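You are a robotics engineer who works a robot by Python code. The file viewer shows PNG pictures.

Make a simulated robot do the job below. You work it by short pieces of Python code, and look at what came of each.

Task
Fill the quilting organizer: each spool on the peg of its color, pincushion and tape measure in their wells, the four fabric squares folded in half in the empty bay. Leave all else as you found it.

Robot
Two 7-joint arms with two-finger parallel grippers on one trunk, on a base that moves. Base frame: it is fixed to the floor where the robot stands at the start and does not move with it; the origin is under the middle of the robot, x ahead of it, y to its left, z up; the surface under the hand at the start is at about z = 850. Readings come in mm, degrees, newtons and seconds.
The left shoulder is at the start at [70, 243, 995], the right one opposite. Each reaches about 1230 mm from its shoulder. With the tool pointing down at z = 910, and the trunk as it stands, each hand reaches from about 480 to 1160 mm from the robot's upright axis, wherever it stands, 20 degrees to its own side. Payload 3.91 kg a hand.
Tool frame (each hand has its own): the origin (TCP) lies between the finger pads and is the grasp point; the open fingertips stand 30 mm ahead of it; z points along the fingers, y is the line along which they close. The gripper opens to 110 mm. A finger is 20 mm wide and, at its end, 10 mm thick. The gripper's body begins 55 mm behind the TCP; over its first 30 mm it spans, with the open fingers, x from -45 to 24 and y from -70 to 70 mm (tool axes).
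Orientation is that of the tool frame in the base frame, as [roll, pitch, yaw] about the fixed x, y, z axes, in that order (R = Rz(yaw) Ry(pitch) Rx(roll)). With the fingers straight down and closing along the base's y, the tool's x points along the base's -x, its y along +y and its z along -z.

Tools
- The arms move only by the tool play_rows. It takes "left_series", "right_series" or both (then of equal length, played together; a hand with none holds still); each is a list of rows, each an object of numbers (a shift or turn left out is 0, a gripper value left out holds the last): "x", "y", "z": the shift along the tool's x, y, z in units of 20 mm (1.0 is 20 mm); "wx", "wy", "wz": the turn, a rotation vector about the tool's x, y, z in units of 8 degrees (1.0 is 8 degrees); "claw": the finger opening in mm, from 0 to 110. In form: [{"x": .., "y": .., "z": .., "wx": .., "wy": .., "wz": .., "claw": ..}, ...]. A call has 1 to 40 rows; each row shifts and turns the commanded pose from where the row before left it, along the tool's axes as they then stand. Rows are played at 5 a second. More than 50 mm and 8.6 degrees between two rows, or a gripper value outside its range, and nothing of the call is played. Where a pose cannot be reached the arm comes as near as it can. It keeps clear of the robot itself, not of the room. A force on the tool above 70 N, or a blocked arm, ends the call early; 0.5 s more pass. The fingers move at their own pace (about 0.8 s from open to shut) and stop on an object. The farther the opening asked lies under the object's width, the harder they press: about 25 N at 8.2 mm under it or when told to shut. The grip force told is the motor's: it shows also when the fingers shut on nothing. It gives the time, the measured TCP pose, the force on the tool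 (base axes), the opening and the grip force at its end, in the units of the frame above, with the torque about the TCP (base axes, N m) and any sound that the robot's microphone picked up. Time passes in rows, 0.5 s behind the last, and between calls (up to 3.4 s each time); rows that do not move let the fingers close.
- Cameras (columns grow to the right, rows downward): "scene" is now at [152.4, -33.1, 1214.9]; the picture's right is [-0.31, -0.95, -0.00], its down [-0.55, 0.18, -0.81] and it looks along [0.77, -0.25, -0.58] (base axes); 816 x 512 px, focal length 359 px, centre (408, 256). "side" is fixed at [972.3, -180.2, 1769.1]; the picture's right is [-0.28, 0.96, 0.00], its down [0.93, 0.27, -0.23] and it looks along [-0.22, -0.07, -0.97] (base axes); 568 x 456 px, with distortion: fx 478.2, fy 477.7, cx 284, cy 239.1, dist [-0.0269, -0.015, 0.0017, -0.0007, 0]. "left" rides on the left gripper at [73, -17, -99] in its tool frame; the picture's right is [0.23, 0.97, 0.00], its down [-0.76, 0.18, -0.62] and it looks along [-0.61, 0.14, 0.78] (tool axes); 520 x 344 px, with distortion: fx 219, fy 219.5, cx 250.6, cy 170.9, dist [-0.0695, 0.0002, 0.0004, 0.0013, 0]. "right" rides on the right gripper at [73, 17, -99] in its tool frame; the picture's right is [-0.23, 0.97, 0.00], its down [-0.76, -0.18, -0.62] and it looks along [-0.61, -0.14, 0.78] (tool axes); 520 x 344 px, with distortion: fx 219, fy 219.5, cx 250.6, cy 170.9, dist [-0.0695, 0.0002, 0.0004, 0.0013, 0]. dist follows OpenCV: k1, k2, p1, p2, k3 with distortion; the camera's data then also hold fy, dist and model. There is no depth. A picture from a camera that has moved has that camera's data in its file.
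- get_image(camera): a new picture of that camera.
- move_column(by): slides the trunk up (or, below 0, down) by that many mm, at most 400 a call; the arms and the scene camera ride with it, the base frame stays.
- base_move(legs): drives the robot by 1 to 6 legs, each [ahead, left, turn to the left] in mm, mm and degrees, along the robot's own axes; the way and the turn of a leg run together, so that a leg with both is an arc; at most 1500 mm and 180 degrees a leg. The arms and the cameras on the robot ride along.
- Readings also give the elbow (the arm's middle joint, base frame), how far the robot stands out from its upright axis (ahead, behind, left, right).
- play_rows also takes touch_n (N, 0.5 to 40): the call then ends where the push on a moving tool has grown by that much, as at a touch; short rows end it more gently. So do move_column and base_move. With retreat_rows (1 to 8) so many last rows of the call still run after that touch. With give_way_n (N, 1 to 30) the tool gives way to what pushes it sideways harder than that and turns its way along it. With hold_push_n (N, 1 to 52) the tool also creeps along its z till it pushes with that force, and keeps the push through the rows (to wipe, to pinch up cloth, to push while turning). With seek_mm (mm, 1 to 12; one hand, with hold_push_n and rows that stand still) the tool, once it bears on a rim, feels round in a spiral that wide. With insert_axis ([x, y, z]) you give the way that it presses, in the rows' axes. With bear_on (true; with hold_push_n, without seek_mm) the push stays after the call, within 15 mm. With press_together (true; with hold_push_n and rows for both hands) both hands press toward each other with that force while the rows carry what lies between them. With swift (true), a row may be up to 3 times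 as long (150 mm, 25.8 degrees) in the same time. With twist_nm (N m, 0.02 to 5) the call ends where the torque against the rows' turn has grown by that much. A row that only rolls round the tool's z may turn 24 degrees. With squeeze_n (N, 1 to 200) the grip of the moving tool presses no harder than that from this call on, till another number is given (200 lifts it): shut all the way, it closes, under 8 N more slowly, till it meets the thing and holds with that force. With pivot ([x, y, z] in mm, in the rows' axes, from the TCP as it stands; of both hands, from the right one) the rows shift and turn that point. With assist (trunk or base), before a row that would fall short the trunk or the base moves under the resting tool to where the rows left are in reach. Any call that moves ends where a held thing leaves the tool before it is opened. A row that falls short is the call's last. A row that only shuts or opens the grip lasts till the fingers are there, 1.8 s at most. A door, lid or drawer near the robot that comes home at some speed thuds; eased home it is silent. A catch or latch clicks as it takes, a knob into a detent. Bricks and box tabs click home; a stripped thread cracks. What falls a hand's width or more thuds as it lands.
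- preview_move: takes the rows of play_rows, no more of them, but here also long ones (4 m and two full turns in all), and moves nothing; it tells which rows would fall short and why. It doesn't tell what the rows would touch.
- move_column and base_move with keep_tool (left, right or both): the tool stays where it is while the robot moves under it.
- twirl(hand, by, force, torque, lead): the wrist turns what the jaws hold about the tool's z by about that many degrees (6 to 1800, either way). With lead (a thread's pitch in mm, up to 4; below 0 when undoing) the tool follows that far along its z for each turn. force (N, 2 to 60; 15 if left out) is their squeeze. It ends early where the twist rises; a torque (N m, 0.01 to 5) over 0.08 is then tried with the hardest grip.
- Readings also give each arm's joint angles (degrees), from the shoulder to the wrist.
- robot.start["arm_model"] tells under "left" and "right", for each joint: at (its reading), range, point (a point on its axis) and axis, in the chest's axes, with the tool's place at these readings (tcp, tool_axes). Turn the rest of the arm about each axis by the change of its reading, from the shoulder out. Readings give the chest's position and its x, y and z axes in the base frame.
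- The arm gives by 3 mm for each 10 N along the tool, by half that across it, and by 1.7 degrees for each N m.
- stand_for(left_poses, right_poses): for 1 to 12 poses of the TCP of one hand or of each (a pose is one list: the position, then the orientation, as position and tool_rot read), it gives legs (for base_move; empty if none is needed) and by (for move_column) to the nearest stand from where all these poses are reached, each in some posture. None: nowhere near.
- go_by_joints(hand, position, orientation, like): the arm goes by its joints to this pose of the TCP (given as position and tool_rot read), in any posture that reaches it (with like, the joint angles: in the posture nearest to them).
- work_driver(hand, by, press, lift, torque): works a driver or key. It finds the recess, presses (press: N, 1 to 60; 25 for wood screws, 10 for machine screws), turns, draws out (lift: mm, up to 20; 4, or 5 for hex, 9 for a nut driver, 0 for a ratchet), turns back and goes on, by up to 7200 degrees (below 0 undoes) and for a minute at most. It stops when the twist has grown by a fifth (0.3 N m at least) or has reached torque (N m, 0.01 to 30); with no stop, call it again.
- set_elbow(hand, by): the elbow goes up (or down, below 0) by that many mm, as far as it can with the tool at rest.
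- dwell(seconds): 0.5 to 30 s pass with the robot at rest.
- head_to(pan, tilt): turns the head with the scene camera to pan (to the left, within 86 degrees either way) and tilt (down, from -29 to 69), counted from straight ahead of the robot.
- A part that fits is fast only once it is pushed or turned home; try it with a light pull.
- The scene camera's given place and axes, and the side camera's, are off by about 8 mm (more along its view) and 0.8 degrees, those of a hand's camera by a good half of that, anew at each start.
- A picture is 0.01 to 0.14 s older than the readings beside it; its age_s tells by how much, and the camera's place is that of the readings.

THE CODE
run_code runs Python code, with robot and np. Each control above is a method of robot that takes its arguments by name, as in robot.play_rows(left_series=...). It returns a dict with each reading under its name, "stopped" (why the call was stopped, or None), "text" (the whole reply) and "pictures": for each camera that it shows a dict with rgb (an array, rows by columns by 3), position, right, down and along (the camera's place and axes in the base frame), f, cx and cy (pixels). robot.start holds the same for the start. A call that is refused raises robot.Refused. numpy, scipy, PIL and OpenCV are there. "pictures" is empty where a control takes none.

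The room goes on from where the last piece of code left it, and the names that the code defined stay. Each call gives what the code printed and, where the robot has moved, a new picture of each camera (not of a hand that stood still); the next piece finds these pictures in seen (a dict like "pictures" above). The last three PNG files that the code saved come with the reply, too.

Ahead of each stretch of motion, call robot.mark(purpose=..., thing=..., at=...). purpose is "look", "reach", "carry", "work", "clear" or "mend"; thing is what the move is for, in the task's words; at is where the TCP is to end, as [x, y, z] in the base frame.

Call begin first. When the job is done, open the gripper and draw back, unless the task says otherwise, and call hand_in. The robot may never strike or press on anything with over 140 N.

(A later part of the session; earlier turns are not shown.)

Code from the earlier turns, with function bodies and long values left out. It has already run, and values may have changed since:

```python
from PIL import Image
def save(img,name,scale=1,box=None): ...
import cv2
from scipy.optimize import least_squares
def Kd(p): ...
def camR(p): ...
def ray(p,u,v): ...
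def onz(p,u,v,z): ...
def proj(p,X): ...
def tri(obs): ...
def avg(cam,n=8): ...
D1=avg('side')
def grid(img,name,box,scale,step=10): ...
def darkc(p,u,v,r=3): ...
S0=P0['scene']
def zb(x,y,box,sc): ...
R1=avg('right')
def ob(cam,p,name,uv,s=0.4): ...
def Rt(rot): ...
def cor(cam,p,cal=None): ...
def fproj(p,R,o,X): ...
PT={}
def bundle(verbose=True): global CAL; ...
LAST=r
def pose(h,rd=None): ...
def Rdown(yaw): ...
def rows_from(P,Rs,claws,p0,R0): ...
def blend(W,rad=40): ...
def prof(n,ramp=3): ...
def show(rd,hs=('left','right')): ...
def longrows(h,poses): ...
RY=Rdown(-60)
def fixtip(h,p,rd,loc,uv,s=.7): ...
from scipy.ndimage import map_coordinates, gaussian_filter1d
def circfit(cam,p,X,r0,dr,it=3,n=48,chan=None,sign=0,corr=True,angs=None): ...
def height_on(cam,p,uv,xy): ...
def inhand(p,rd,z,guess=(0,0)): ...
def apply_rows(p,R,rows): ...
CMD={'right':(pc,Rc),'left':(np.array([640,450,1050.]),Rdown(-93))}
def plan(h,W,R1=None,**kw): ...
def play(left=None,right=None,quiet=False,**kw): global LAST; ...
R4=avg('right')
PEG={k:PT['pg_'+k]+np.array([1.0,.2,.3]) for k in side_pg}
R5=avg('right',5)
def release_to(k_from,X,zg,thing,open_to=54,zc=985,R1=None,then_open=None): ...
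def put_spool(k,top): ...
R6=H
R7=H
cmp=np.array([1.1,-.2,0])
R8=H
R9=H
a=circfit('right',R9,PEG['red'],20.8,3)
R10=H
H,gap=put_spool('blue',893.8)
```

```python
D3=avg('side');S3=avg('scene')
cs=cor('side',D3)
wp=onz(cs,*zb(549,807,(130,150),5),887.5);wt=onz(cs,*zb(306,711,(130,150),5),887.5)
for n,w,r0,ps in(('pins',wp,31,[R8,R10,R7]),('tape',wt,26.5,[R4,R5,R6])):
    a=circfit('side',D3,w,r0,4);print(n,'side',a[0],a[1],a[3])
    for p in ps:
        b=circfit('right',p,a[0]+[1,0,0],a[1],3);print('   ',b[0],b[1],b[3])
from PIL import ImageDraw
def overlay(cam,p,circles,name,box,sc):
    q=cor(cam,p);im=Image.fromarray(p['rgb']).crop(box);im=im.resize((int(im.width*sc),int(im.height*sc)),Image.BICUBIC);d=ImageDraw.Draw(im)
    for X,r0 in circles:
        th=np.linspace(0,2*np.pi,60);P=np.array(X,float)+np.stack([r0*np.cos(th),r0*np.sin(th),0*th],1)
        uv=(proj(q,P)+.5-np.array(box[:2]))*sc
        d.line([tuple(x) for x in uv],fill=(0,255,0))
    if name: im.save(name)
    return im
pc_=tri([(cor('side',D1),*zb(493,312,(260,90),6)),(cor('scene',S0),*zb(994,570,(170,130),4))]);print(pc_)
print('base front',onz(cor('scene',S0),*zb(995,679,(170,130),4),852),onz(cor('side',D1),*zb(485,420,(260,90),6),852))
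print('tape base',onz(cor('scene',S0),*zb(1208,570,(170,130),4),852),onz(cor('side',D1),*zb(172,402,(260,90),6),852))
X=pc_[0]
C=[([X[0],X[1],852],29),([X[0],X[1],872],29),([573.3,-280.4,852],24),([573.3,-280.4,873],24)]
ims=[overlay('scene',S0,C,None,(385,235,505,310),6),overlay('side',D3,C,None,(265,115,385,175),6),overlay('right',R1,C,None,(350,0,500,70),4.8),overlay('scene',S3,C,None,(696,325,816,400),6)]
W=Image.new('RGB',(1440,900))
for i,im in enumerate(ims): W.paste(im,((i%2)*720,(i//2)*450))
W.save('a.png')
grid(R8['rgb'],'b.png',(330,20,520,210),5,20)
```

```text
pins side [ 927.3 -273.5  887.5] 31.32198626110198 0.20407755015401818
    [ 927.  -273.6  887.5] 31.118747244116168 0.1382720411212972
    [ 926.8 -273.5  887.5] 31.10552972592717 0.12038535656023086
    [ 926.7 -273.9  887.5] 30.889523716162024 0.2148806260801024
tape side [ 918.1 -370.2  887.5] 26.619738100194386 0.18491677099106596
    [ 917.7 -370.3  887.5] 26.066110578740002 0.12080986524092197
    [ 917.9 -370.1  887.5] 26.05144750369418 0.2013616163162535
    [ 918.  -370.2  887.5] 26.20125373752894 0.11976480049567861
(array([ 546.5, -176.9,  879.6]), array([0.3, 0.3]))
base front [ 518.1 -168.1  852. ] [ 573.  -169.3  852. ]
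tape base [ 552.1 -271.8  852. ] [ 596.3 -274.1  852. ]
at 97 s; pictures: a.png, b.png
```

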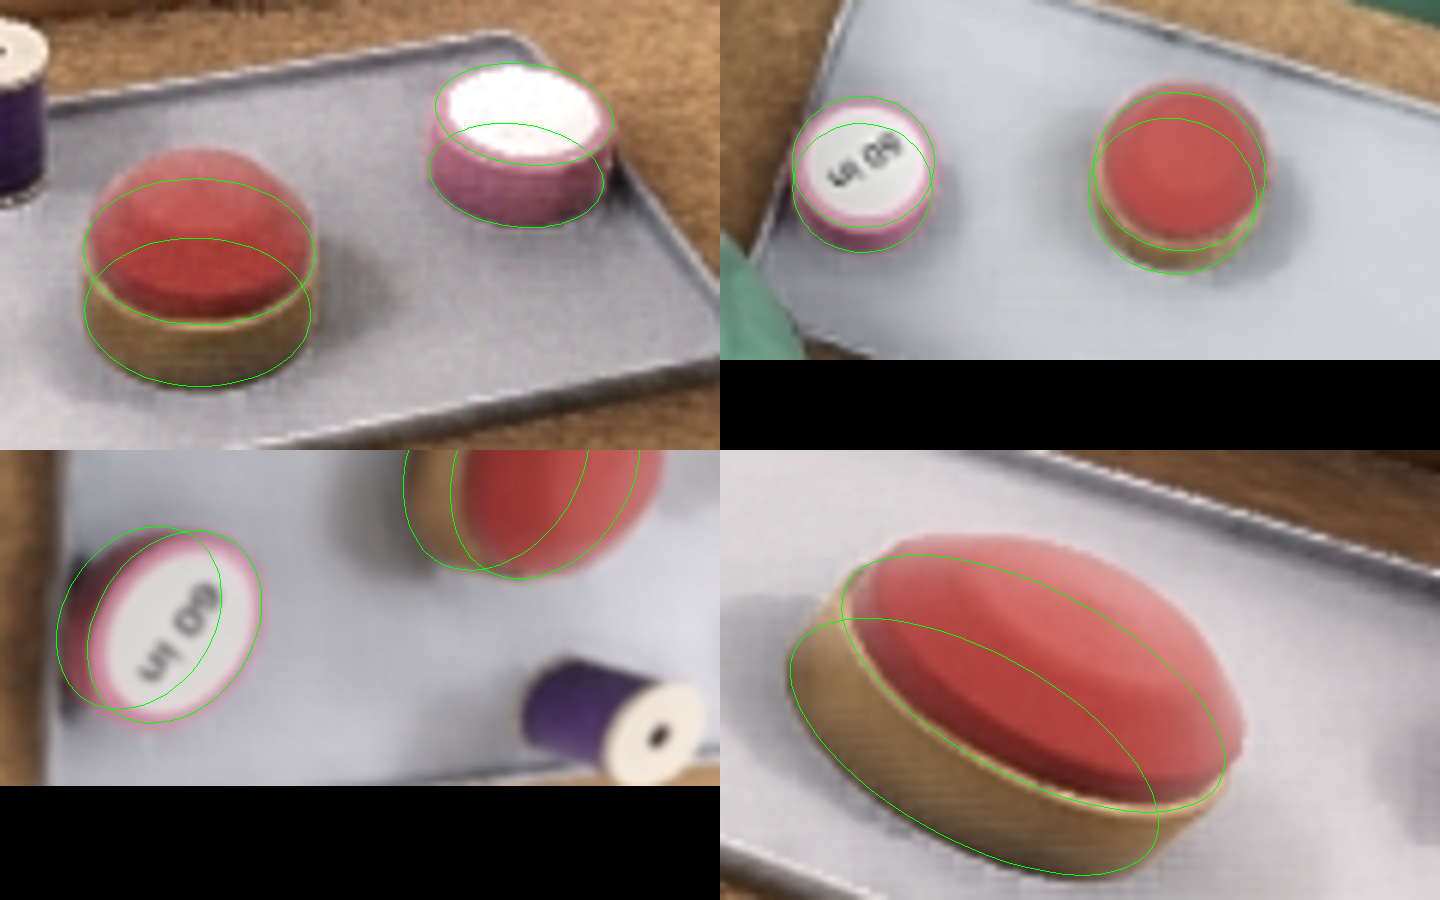

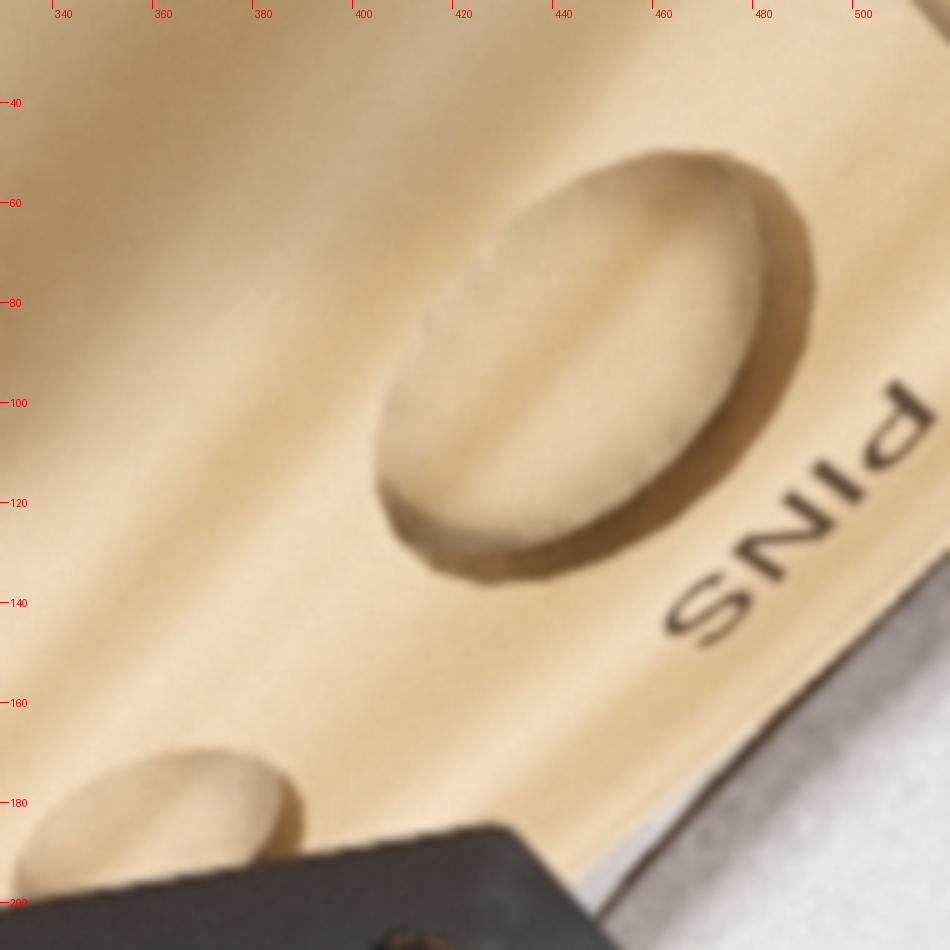

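```python
WP=np.array([926.9,-273.6,887.5]);WT=np.array([917.9,-370.2,887.5])
ims=[overlay('right',R8,[(WP,31.1),(WP-[0,0,10],31.1),(WP-[0,0,14],31.1)],None,(390,40,510,150),6),overlay('right',R6,[(WT,26.1),(WT-[0,0,10],26.1),(WT-[0,0,14],26.1)],None,(350,100,470,210),6)]
W=Image.new('RGB',(1440,660))
for i,im in enumerate(ims): W.paste(im,((i%2)*720,0))
W.save('a.png')
# tray corners
print(tri([(cor('side',D1),*zb(62,462,(260,90),6)),(cor('scene',S0),*zb(1200,445,(170,130),4)),(cor('right',R1),*zb(508,402,(260,0),5))]))
print(tri([(cor('side',D1),*zb(180,100,(260,90),6)),(cor('scene',S0),*zb(1355,645,(170,130),4))]))
```

```text
(array([ 629.5, -304.4,  857.1]), array([1. , 1. , 0.4]))
(array([ 488.5, -301.2,  857.3]), array([0.6, 0.6]))
at 97 s; pictures: a.png
```

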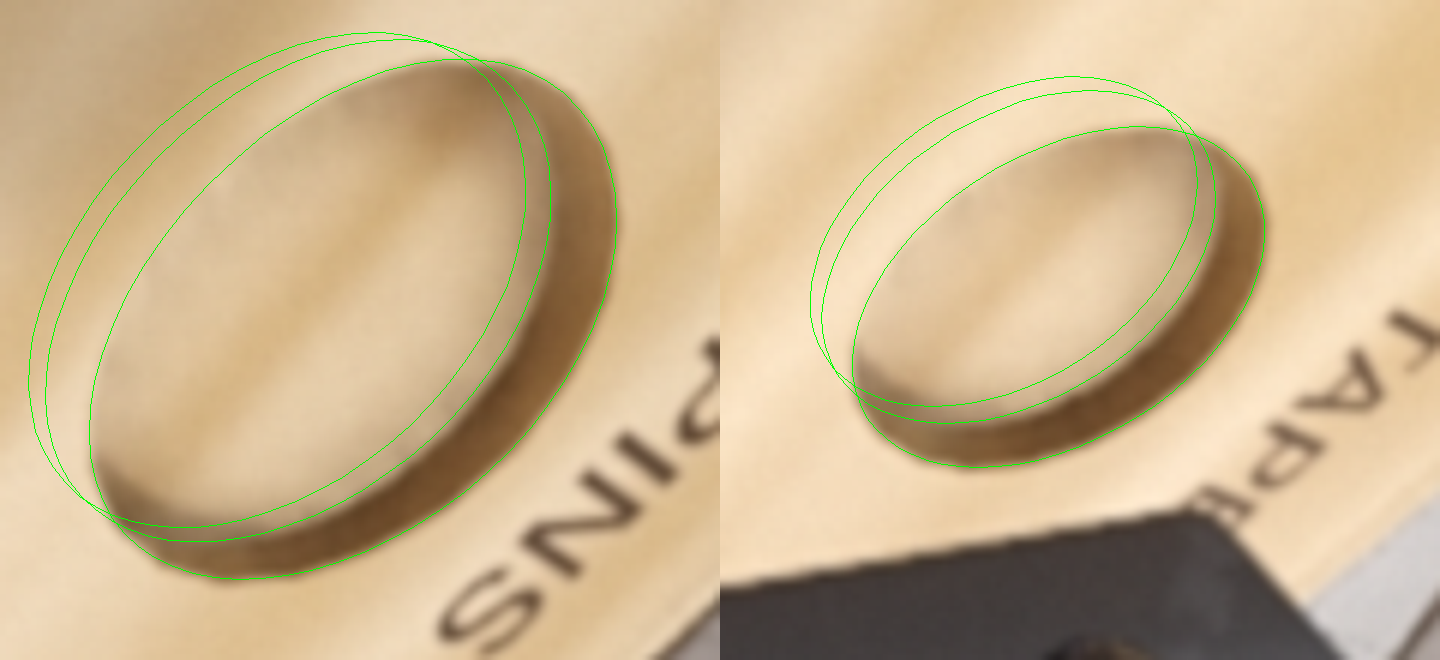

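```python
PC=np.array([546.3,-177.0,852])
release_to('blue spool',PC+cmp,892.3,'pincushion',then_open=84)
H=avg('right',6);R13=H;RD13=LAST
a=circfit('right',H,[PC[0],PC[1],871],30,3,angs=np.arange(60,180,4));print(a)
overlay('right',H,[(PC,30),(PC+[0,0,19],30)],'a.png',(160,50,350,220),6)
```

```text
t 101.2 stopped None
right [545.5, -177.2, 892.8] [-180.0, 0.1, 119.9] F [0.0, -0.5, 0.2] w 83.8 gf 0.0 j [127.3, 50.2, -119.7, 133.5, -73.1, 74.8, -44.9]
  > right joints allow a turn about the tool's z of: [220.0, -130.0]
  err [array([-1.9, -0. ,  0.5])]
(array([ 546.8, -181.1,  871. ]), np.float64(31.60740369480931), array([248.6, 148.4]), np.float64(0.2638446587106156))
at 101 s; pictures: scene, right, side, a.png
```

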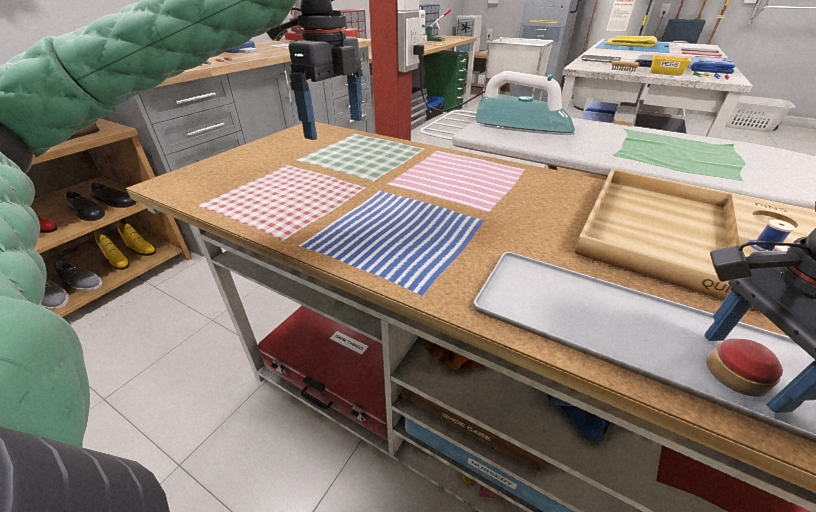

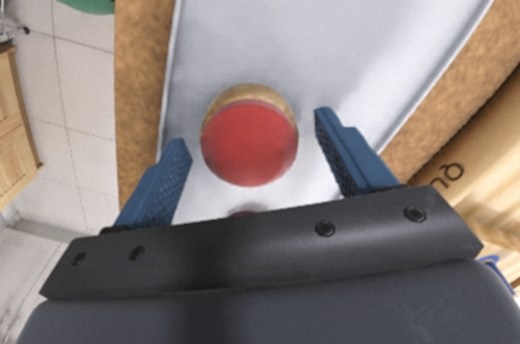

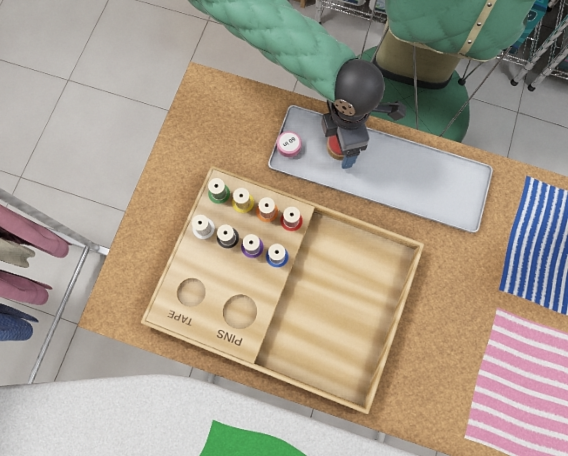

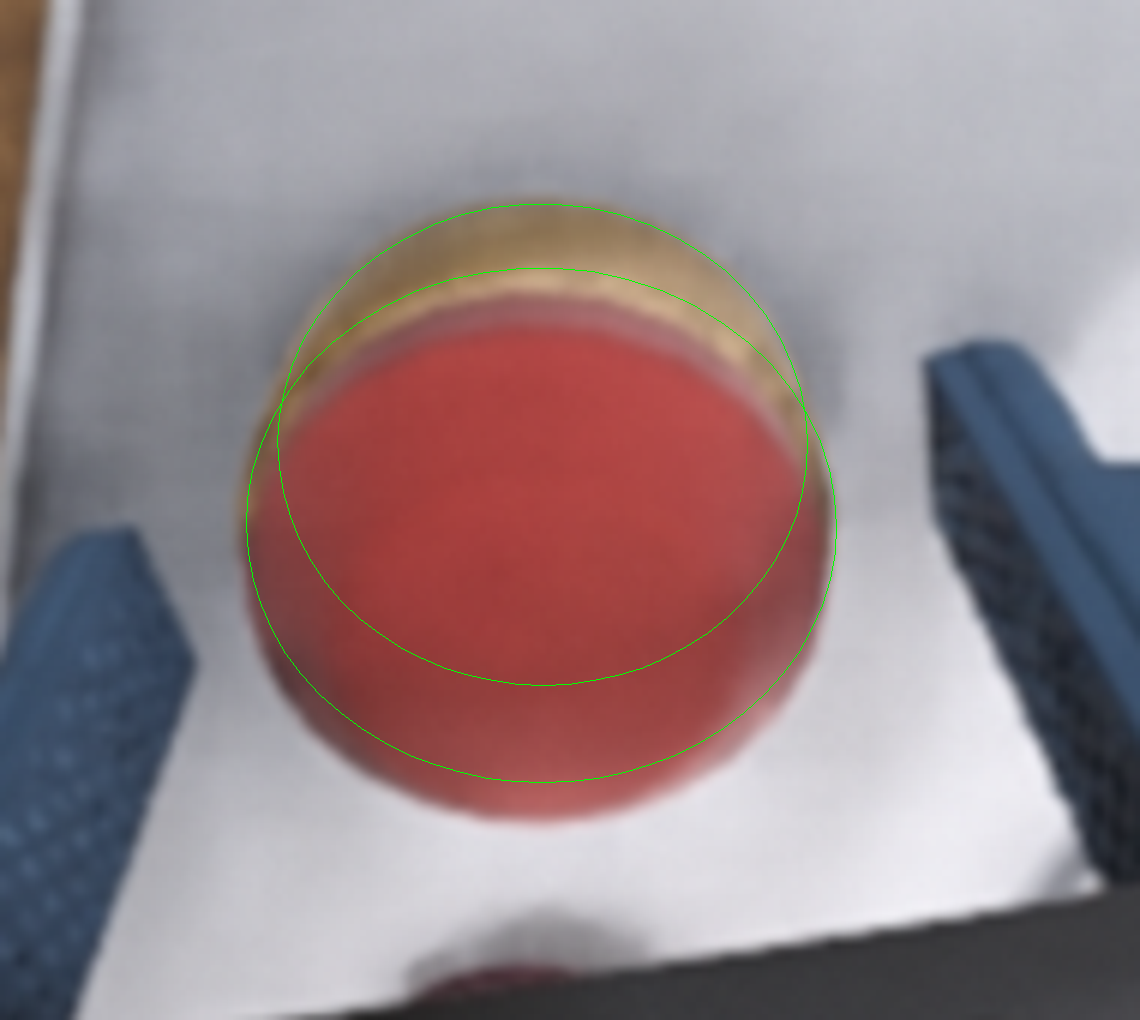

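```python
def arcfit(cam,p,X,r0,angs,dr=2.5):
    q=cor(cam,p);R=camR(q);o=np.array(q['position']);X=np.array(X,float).copy();img=p['rgb'].astype(float)
    for _ in range(3):
        th=np.radians(angs); rs=np.linspace(r0-dr,r0+dr,61)
        P=X+np.stack([np.outer(np.cos(th),rs),np.outer(np.sin(th),rs),np.zeros((len(th),len(rs)))],-1)
        uv=fproj(q,R,o,P)
        V=np.stack([map_coordinates(img[...,c],[uv[...,1],uv[...,0]],order=3,mode='nearest') for c in range(3)],-1)
        G=np.linalg.norm(gaussian_filter1d(V,3,axis=1,order=1,mode='nearest'),axis=2);j=G.argmax(1)
        E=P[np.arange(len(th)),j][:,:2]
        s=least_squares(lambda a:np.linalg.norm(E-a,axis=1)-r0,X[:2],loss='cauchy',f_scale=.3);X[:2]=s.x
    return X,np.median(np.abs(s.fun))
print(arcfit('right',R13,PC,30,np.arange(60,180,4)))
play(right=[dict(claw=0)],squeeze_n=15)
H=avg('right',4);T,R=pose('right');dzp=T[2]-852
X,_=arcfit('right',H,T+R@[0,0,dzp],30,np.arange(70,170,4));ih=R.T@(X-T);print(ih,_)
assert np.abs(ih[:2]).max()<3
t=WP[:2]-(RY@[ih[0],ih[1],0])[:2];zs=877.5+dzp
robot.mark(purpose='carry',thing='pincushion',at=[t[0],t[1],zs])
p=CMD['right'][0];tc=t+[1.3,0]
play(right=plan('right',[[p[0],p[1],1000],[*tc,1000],[*tc,zs+18]],RY,rad=[50,45]))
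H=avg('right',5);T,R=pose('right')
X,_=arcfit('right',H,T+R@ih,30,np.arange(70,170,4));print(R.T@(X-T),_,'to well',WP-X)
overlay('right',H,[(X,30),(WP,31.1)],'a.png',(160,50,350,220),6)
```

```text
(array([ 545.8, -176.7,  852. ]), np.float64(0.12008206049429404))
t 102.9 stopped None
right [546.2, -177.1, 893.4] [-180.0, 0.1, 119.9] F [0.0, -0.3, 0.3] w 58.2 gf 14.1 j [127.2, 50.2, -119.5, 133.4, -73.1, 75.0, -45.0]
  > right joints allow a turn about the tool's z of: [220.0, -130.0]
  err [array([-1.2,  0.1,  1.1])]
[ 0.5 -0.4 41.4] 0.08445320140116763
t 106.6 stopped None
right [928.1, -274.5, 938.6] [-179.9, 0.2, 119.9] F [0.0, -0.5, -0.2] w 58.2 gf 14.5 j [115.2, 36.1, -116.8, 77.1, -68.2, 83.7, -84.7]
  > right joints allow a turn about the tool's z of: [260.0, -90.0]
  err [array([-0.7, -0.6,  1.7])]
[ 0.9 -0.4 41.4] 0.08391054575210077 to well [-0.4  0.5 -9.7]
at 107 s; pictures: scene, right, side, a.png
```

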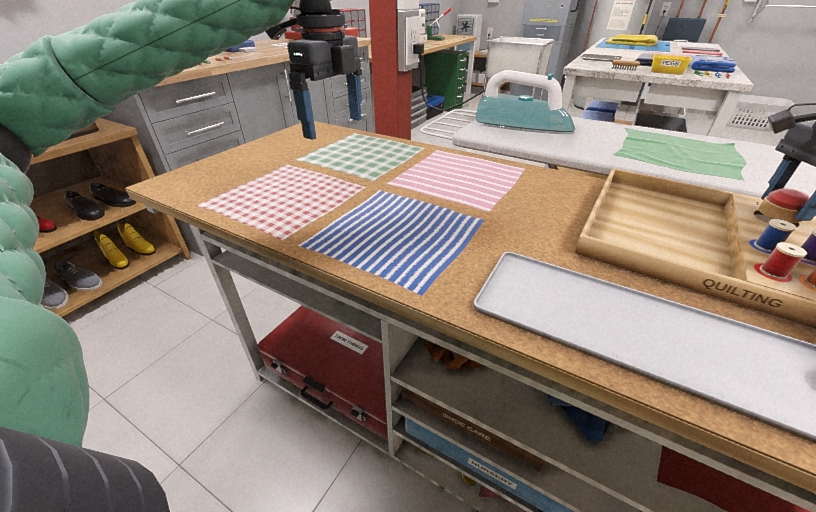

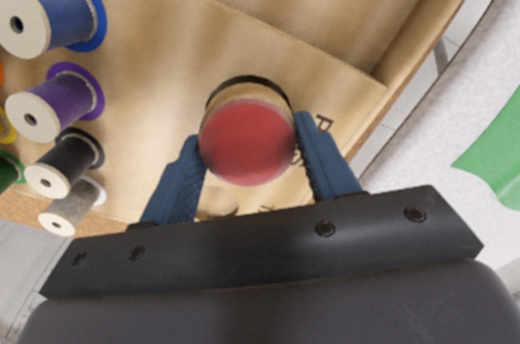

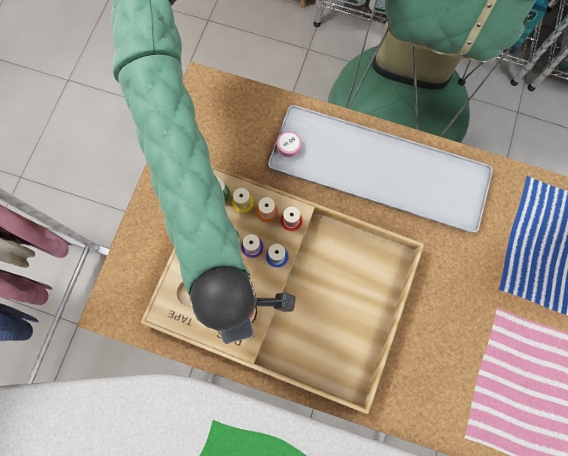

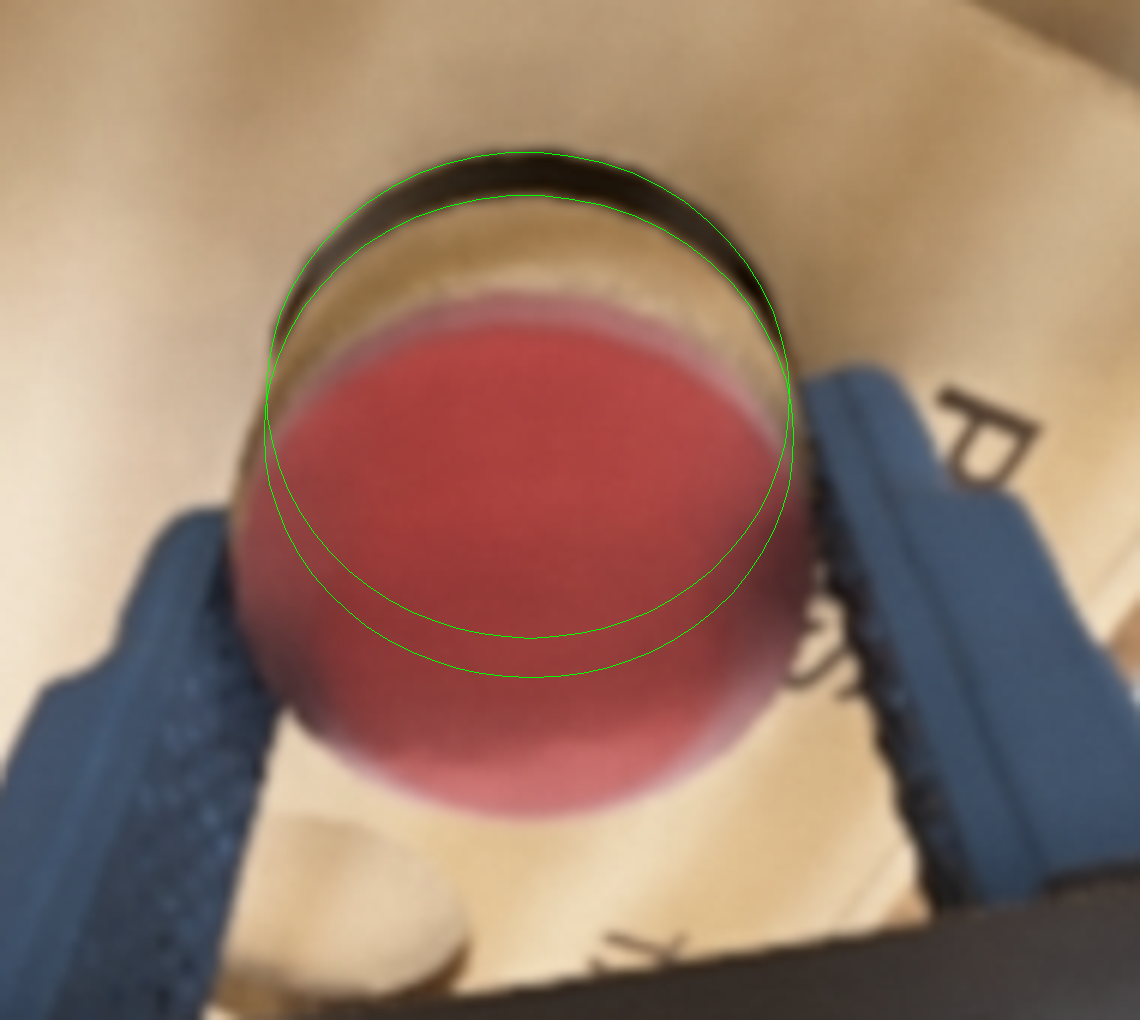

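```python
t2=CMD['right'][0][:2]+[-.5,.6]
play(right=plan('right',[[*t2,zs+14],[*t2,zs-1.8]],RY,step=4,rad=2,ramp=1),touch_n=4)
print(LAST['right_position'][2]-zs)
```

```text
t 108.2 stopped None
right [927.2, -273.9, 920.1] [-180.0, 0.2, 119.9] F [-0.8, -1.2, 1.8] w 58.2 gf 14.5 j [114.5, 36.2, -117.7, 77.8, -68.4, 82.1, -84.4]
  > right joints allow a turn about the tool's z of: [260.0, -90.0]
  err [array([-1.1, -0.6,  3. ])]
1.2000000000000455
at 108 s; pictures: scene, right, side
```

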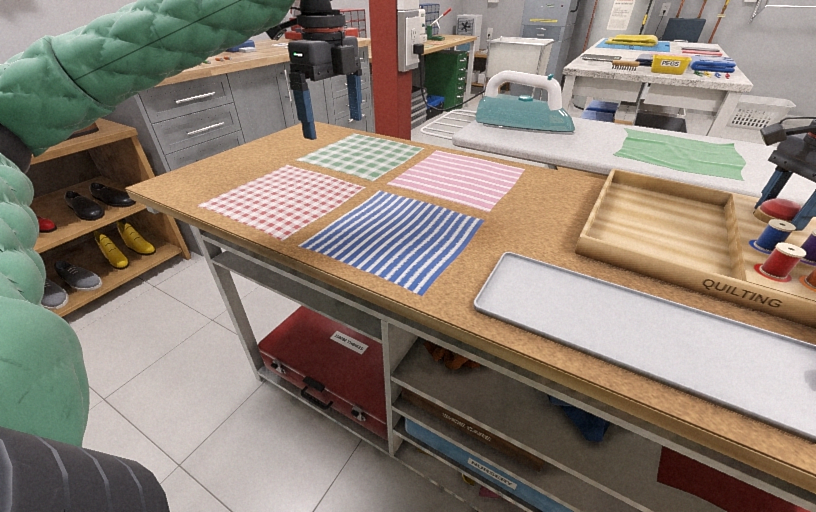

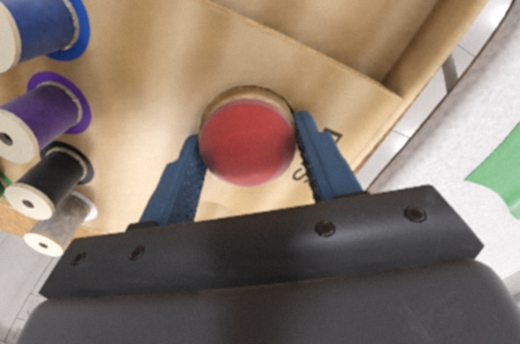

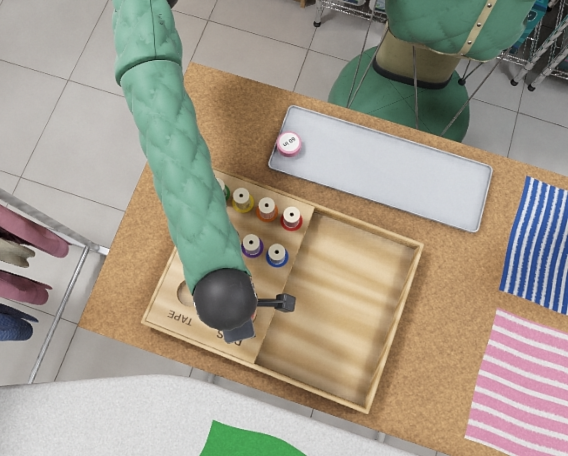

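```python
TP=np.array([573.3,-280.4,852])
release_to('pincushion',TP+[1.4,0,0],892,'tape measure',open_to=74)
H=avg('right',4)
print(circfit('right',H,[TP[0],TP[1],873],19.5,3,sign=-1),arcfit('right',H,TP,25,np.arange(60,180,4)))
overlay('right',H,[(TP,25),(TP+[0,0,21],25)],'a.png',(160,50,350,220),6)
```

```text
t 112.4 stopped None
right [573.1, -280.7, 893.6] [-179.9, 0.2, 119.9] F [0.0, -0.6, 0.3] w 74.2 gf 0.1 j [128.4, 61.6, -122.1, 130.4, -75.6, 80.9, -57.2]
  > right joints allow a turn about the tool's z of: [230.0, -110.0]
  err [array([-1.6, -0.3,  1.6])]
(array([ 574.5, -280.4,  873. ]), np.float64(20.366347832989465), array([250.5, 143.8]), np.float64(0.06329175712598456)) (array([ 574.7, -280.3,  852. ]), np.float64(0.12403916125563441))
at 112 s; pictures: scene, right, side, a.png
```

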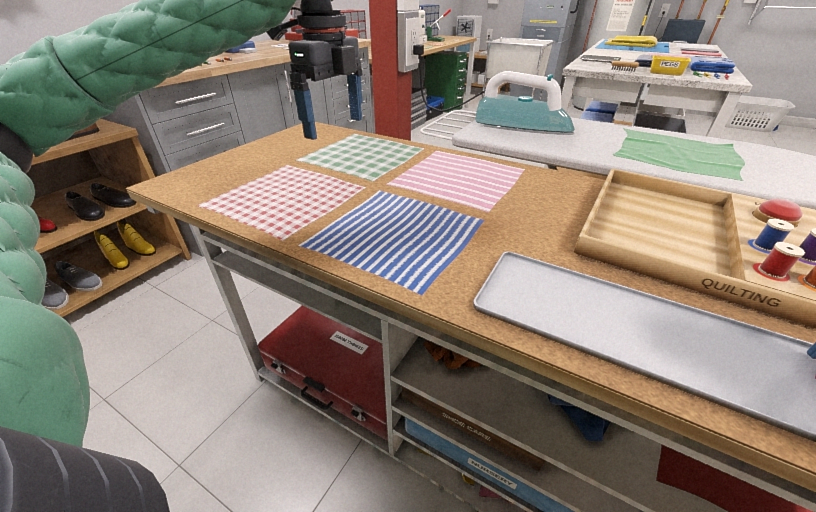

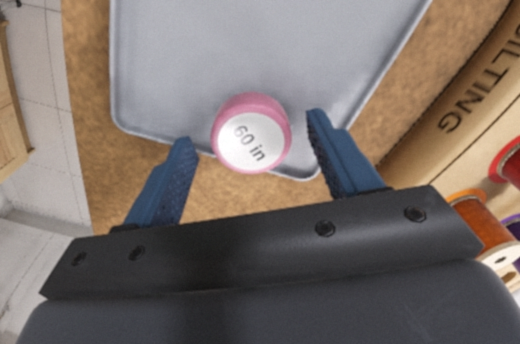

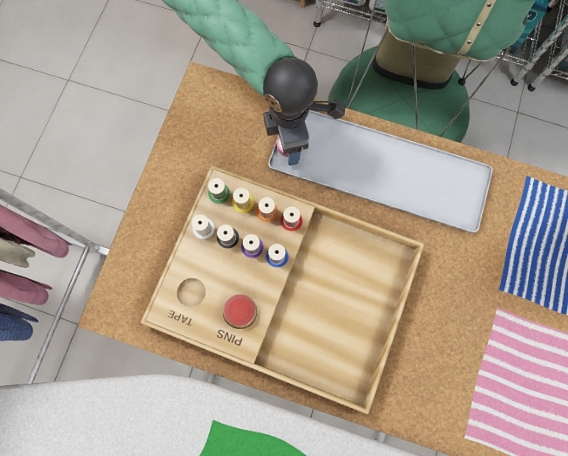

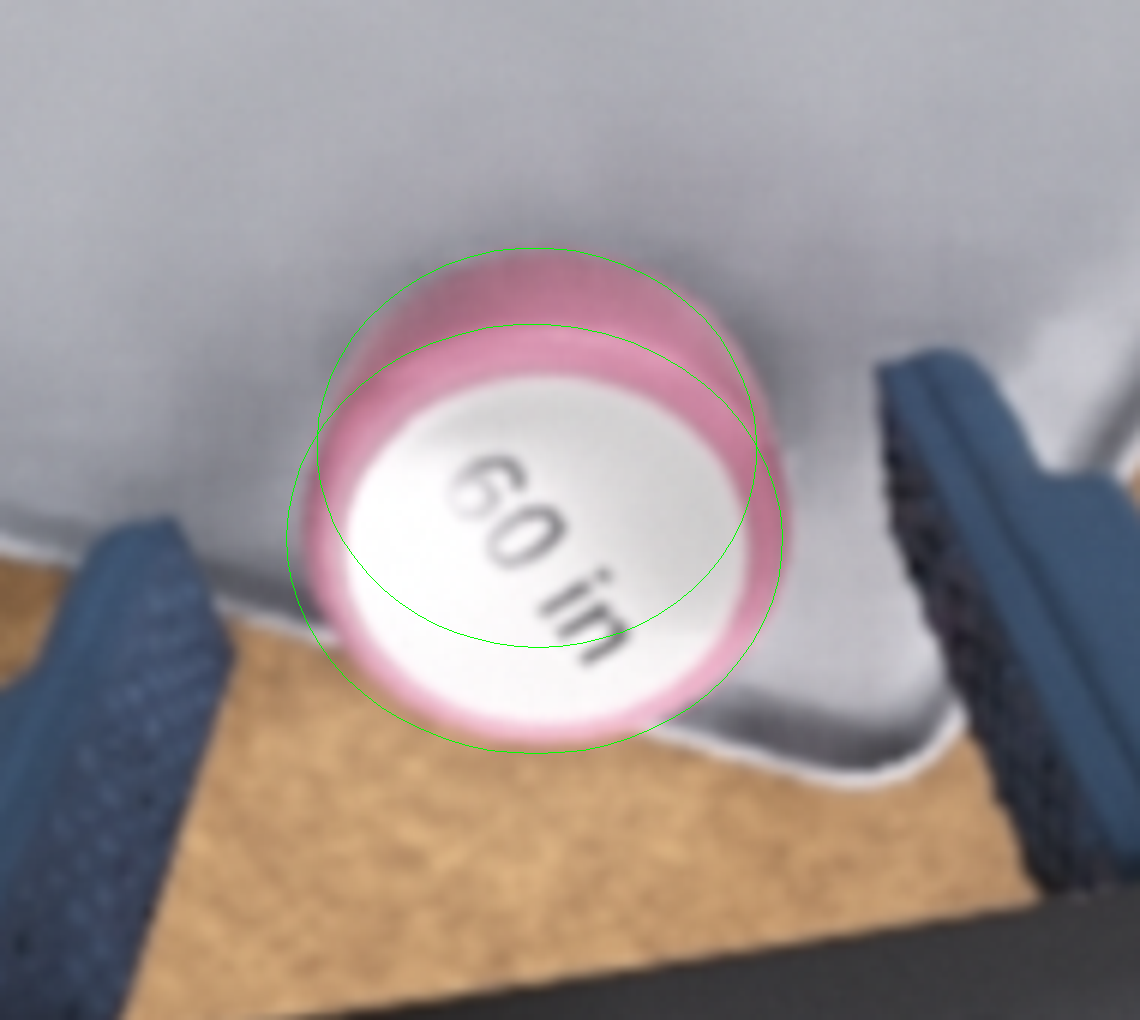

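```python
play(right=[dict(claw=0)],squeeze_n=15)
H=avg('right',4);T,R=pose('right');dzt=T[2]-873
X=circfit('right',H,T+R@[0,0,dzt],20.3,3,sign=-1)[0];ih=R.T@(X-T);print(ih)
assert np.abs(ih[:2]).max()<3
t=WT[:2]-(RY@[ih[0],ih[1],0])[:2];zs=877.5+dzt+21
robot.mark(purpose='carry',thing='tape measure',at=[t[0],t[1],zs])
p=CMD['right'][0];tc=t+[1.0,.5]
play(right=plan('right',[[p[0],p[1],1000],[*tc,1000],[*tc,zs+18]],RY,rad=[50,40]))
H=avg('right',5);T,R=pose('right')
X=circfit('right',H,T+R@ih,20.3,3,sign=-1)[0];ih2=R.T@(X-T);Xb=T+R@(ih2+[0,0,21]);print(ih2,'to well',WT-Xb,arcfit('right',H,Xb,24.8,np.arange(70,170,4)),Xb,arcfit('right',H,WT,26.1,np.arange(70,170,4),dr=2))
overlay('right',H,[(Xb,24.8),(WT,26.1)],'a.png',(160,50,350,220),6)
```

```text
t 113.8 stopped None
right [573.3, -280.5, 893.4] [179.9, 0.3, 119.9] F [0.0, -0.5, 0.6] w 47.5 gf 14.1 j [128.3, 61.7, -122.0, 130.4, -75.7, 80.9, -57.2]
  > right joints allow a turn about the tool's z of: [230.0, -110.0]
  err [array([-1.4, -0.1,  1.4])]
[ 0.8 -0.7 20.4]
t 117.3 stopped None
right [918.6, -369.8, 939.2] [179.9, 0.3, 119.9] F [0.0, -0.3, 0.0] w 47.5 gf 14.5 j [116.6, 42.3, -118.7, 77.3, -69.4, 84.4, -90.8]
  > right joints allow a turn about the tool's z of: [270.0, -80.0]
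  err [array([-1.3,  0.2,  2.3])]
[ 0.7 -0.6 20.4] to well [ -0.   -0.6 -10.3] (array([ 917.4, -369.1,  897.8]), np.float64(0.10682898940415342)) [ 917.9 -369.6  897.8] (array([ 918.2, -370. ,  887.5]), np.float64(0.06736905721863451))
at 117 s; pictures: scene, right, side, a.png
```

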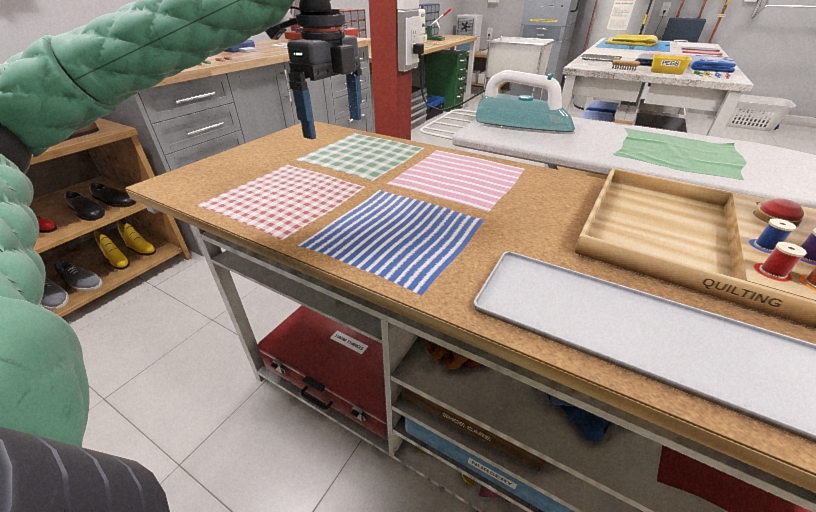

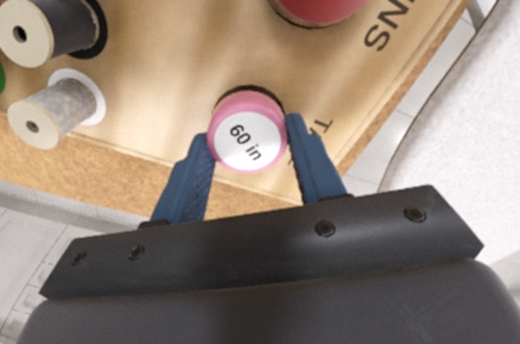

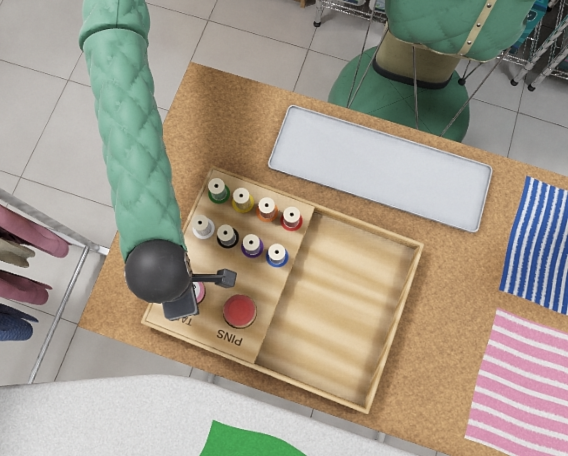

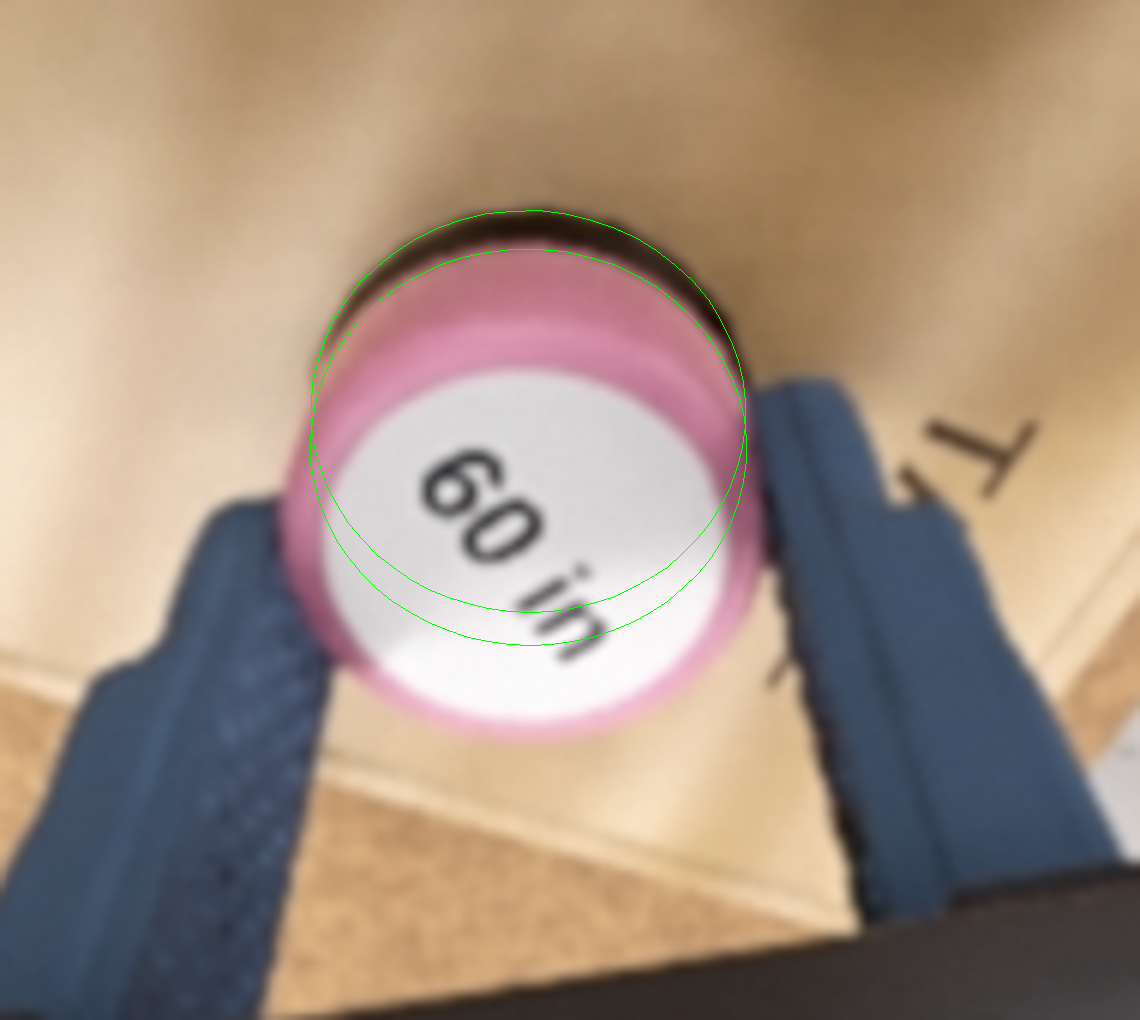

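```python
t2=CMD['right'][0][:2]+[.7,-.6]
play(right=plan('right',[[*t2,zs+14],[*t2,zs-2.2]],RY,step=4,rad=2,ramp=1),touch_n=4)
print(LAST['right_position'][2]-zs)
D4=avg('side');S4=avg('scene');L4=avg('left')
def topview(cam,p,z,xr,yr,sc=2,name=None,step=50):
    q=cor(cam,p);R=camR(q);o=np.array(q['position'])
    xs=np.arange(xr[1],xr[0],-1/sc);ys=np.arange(yr[1],yr[0],-1/sc)
    Xg,Yg=np.meshgrid(xs,ys,indexing='ij');P=np.stack([Xg,Yg,0*Xg+z],-1)
    uv=fproj(q,R,o,P).astype(np.float32); c=(P-o)@R
    bad=(c[...,2]<=0)|(np.hypot(c[...,0],c[...,1])>1.9*c[...,2]); uv[bad]=-10
    im=Image.fromarray(cv2.remap(p['rgb'],uv[...,0],uv[...,1],cv2.INTER_CUBIC));d=ImageDraw.Draw(im)
    for x in range((xr[0]//step+1)*step,xr[1],step):
        d.text((2,(xr[1]-x)*sc-5),str(x),fill=(255,0,0))
        for y in range((yr[0]//step+1)*step,yr[1],step):
            u,v=(yr[1]-y)*sc,(xr[1]-x)*sc; d.line([(u-3,v),(u+3,v)],fill=(0,0,0));d.line([(u,v-3),(u,v+3)],fill=(0,0,0))
    for y in range((yr[0]//step+1)*step,yr[1],step): d.text(((yr[1]-y)*sc-8,2),str(y),fill=(255,0,0))
    if name: im.save(name)
    return im
topview('side',D4,887.5,(660,1060),(-260,100),2.5,'a.png')
topview('scene',S4,848,(430,1120),(140,800),1.7,'b.png')
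topview('left',L4,848,(430,1120),(140,600),1.7,'c.png')
```

```text
t 118.8 stopped None
right [919.3, -370.9, 920.1] [180.0, 0.3, 119.9] F [0.8, -0.4, 1.9] w 47.5 gf 13.8 j [115.4, 42.6, -118.7, 77.6, -70.1, 83.3, -90.6]
  > right joints allow a turn about the tool's z of: [270.0, -80.0]
  err [array([-1.3, -0.3,  3.4])]
1.2000000000000455
at 119 s; pictures: scene, right, side, a.png, b.png, c.png
```

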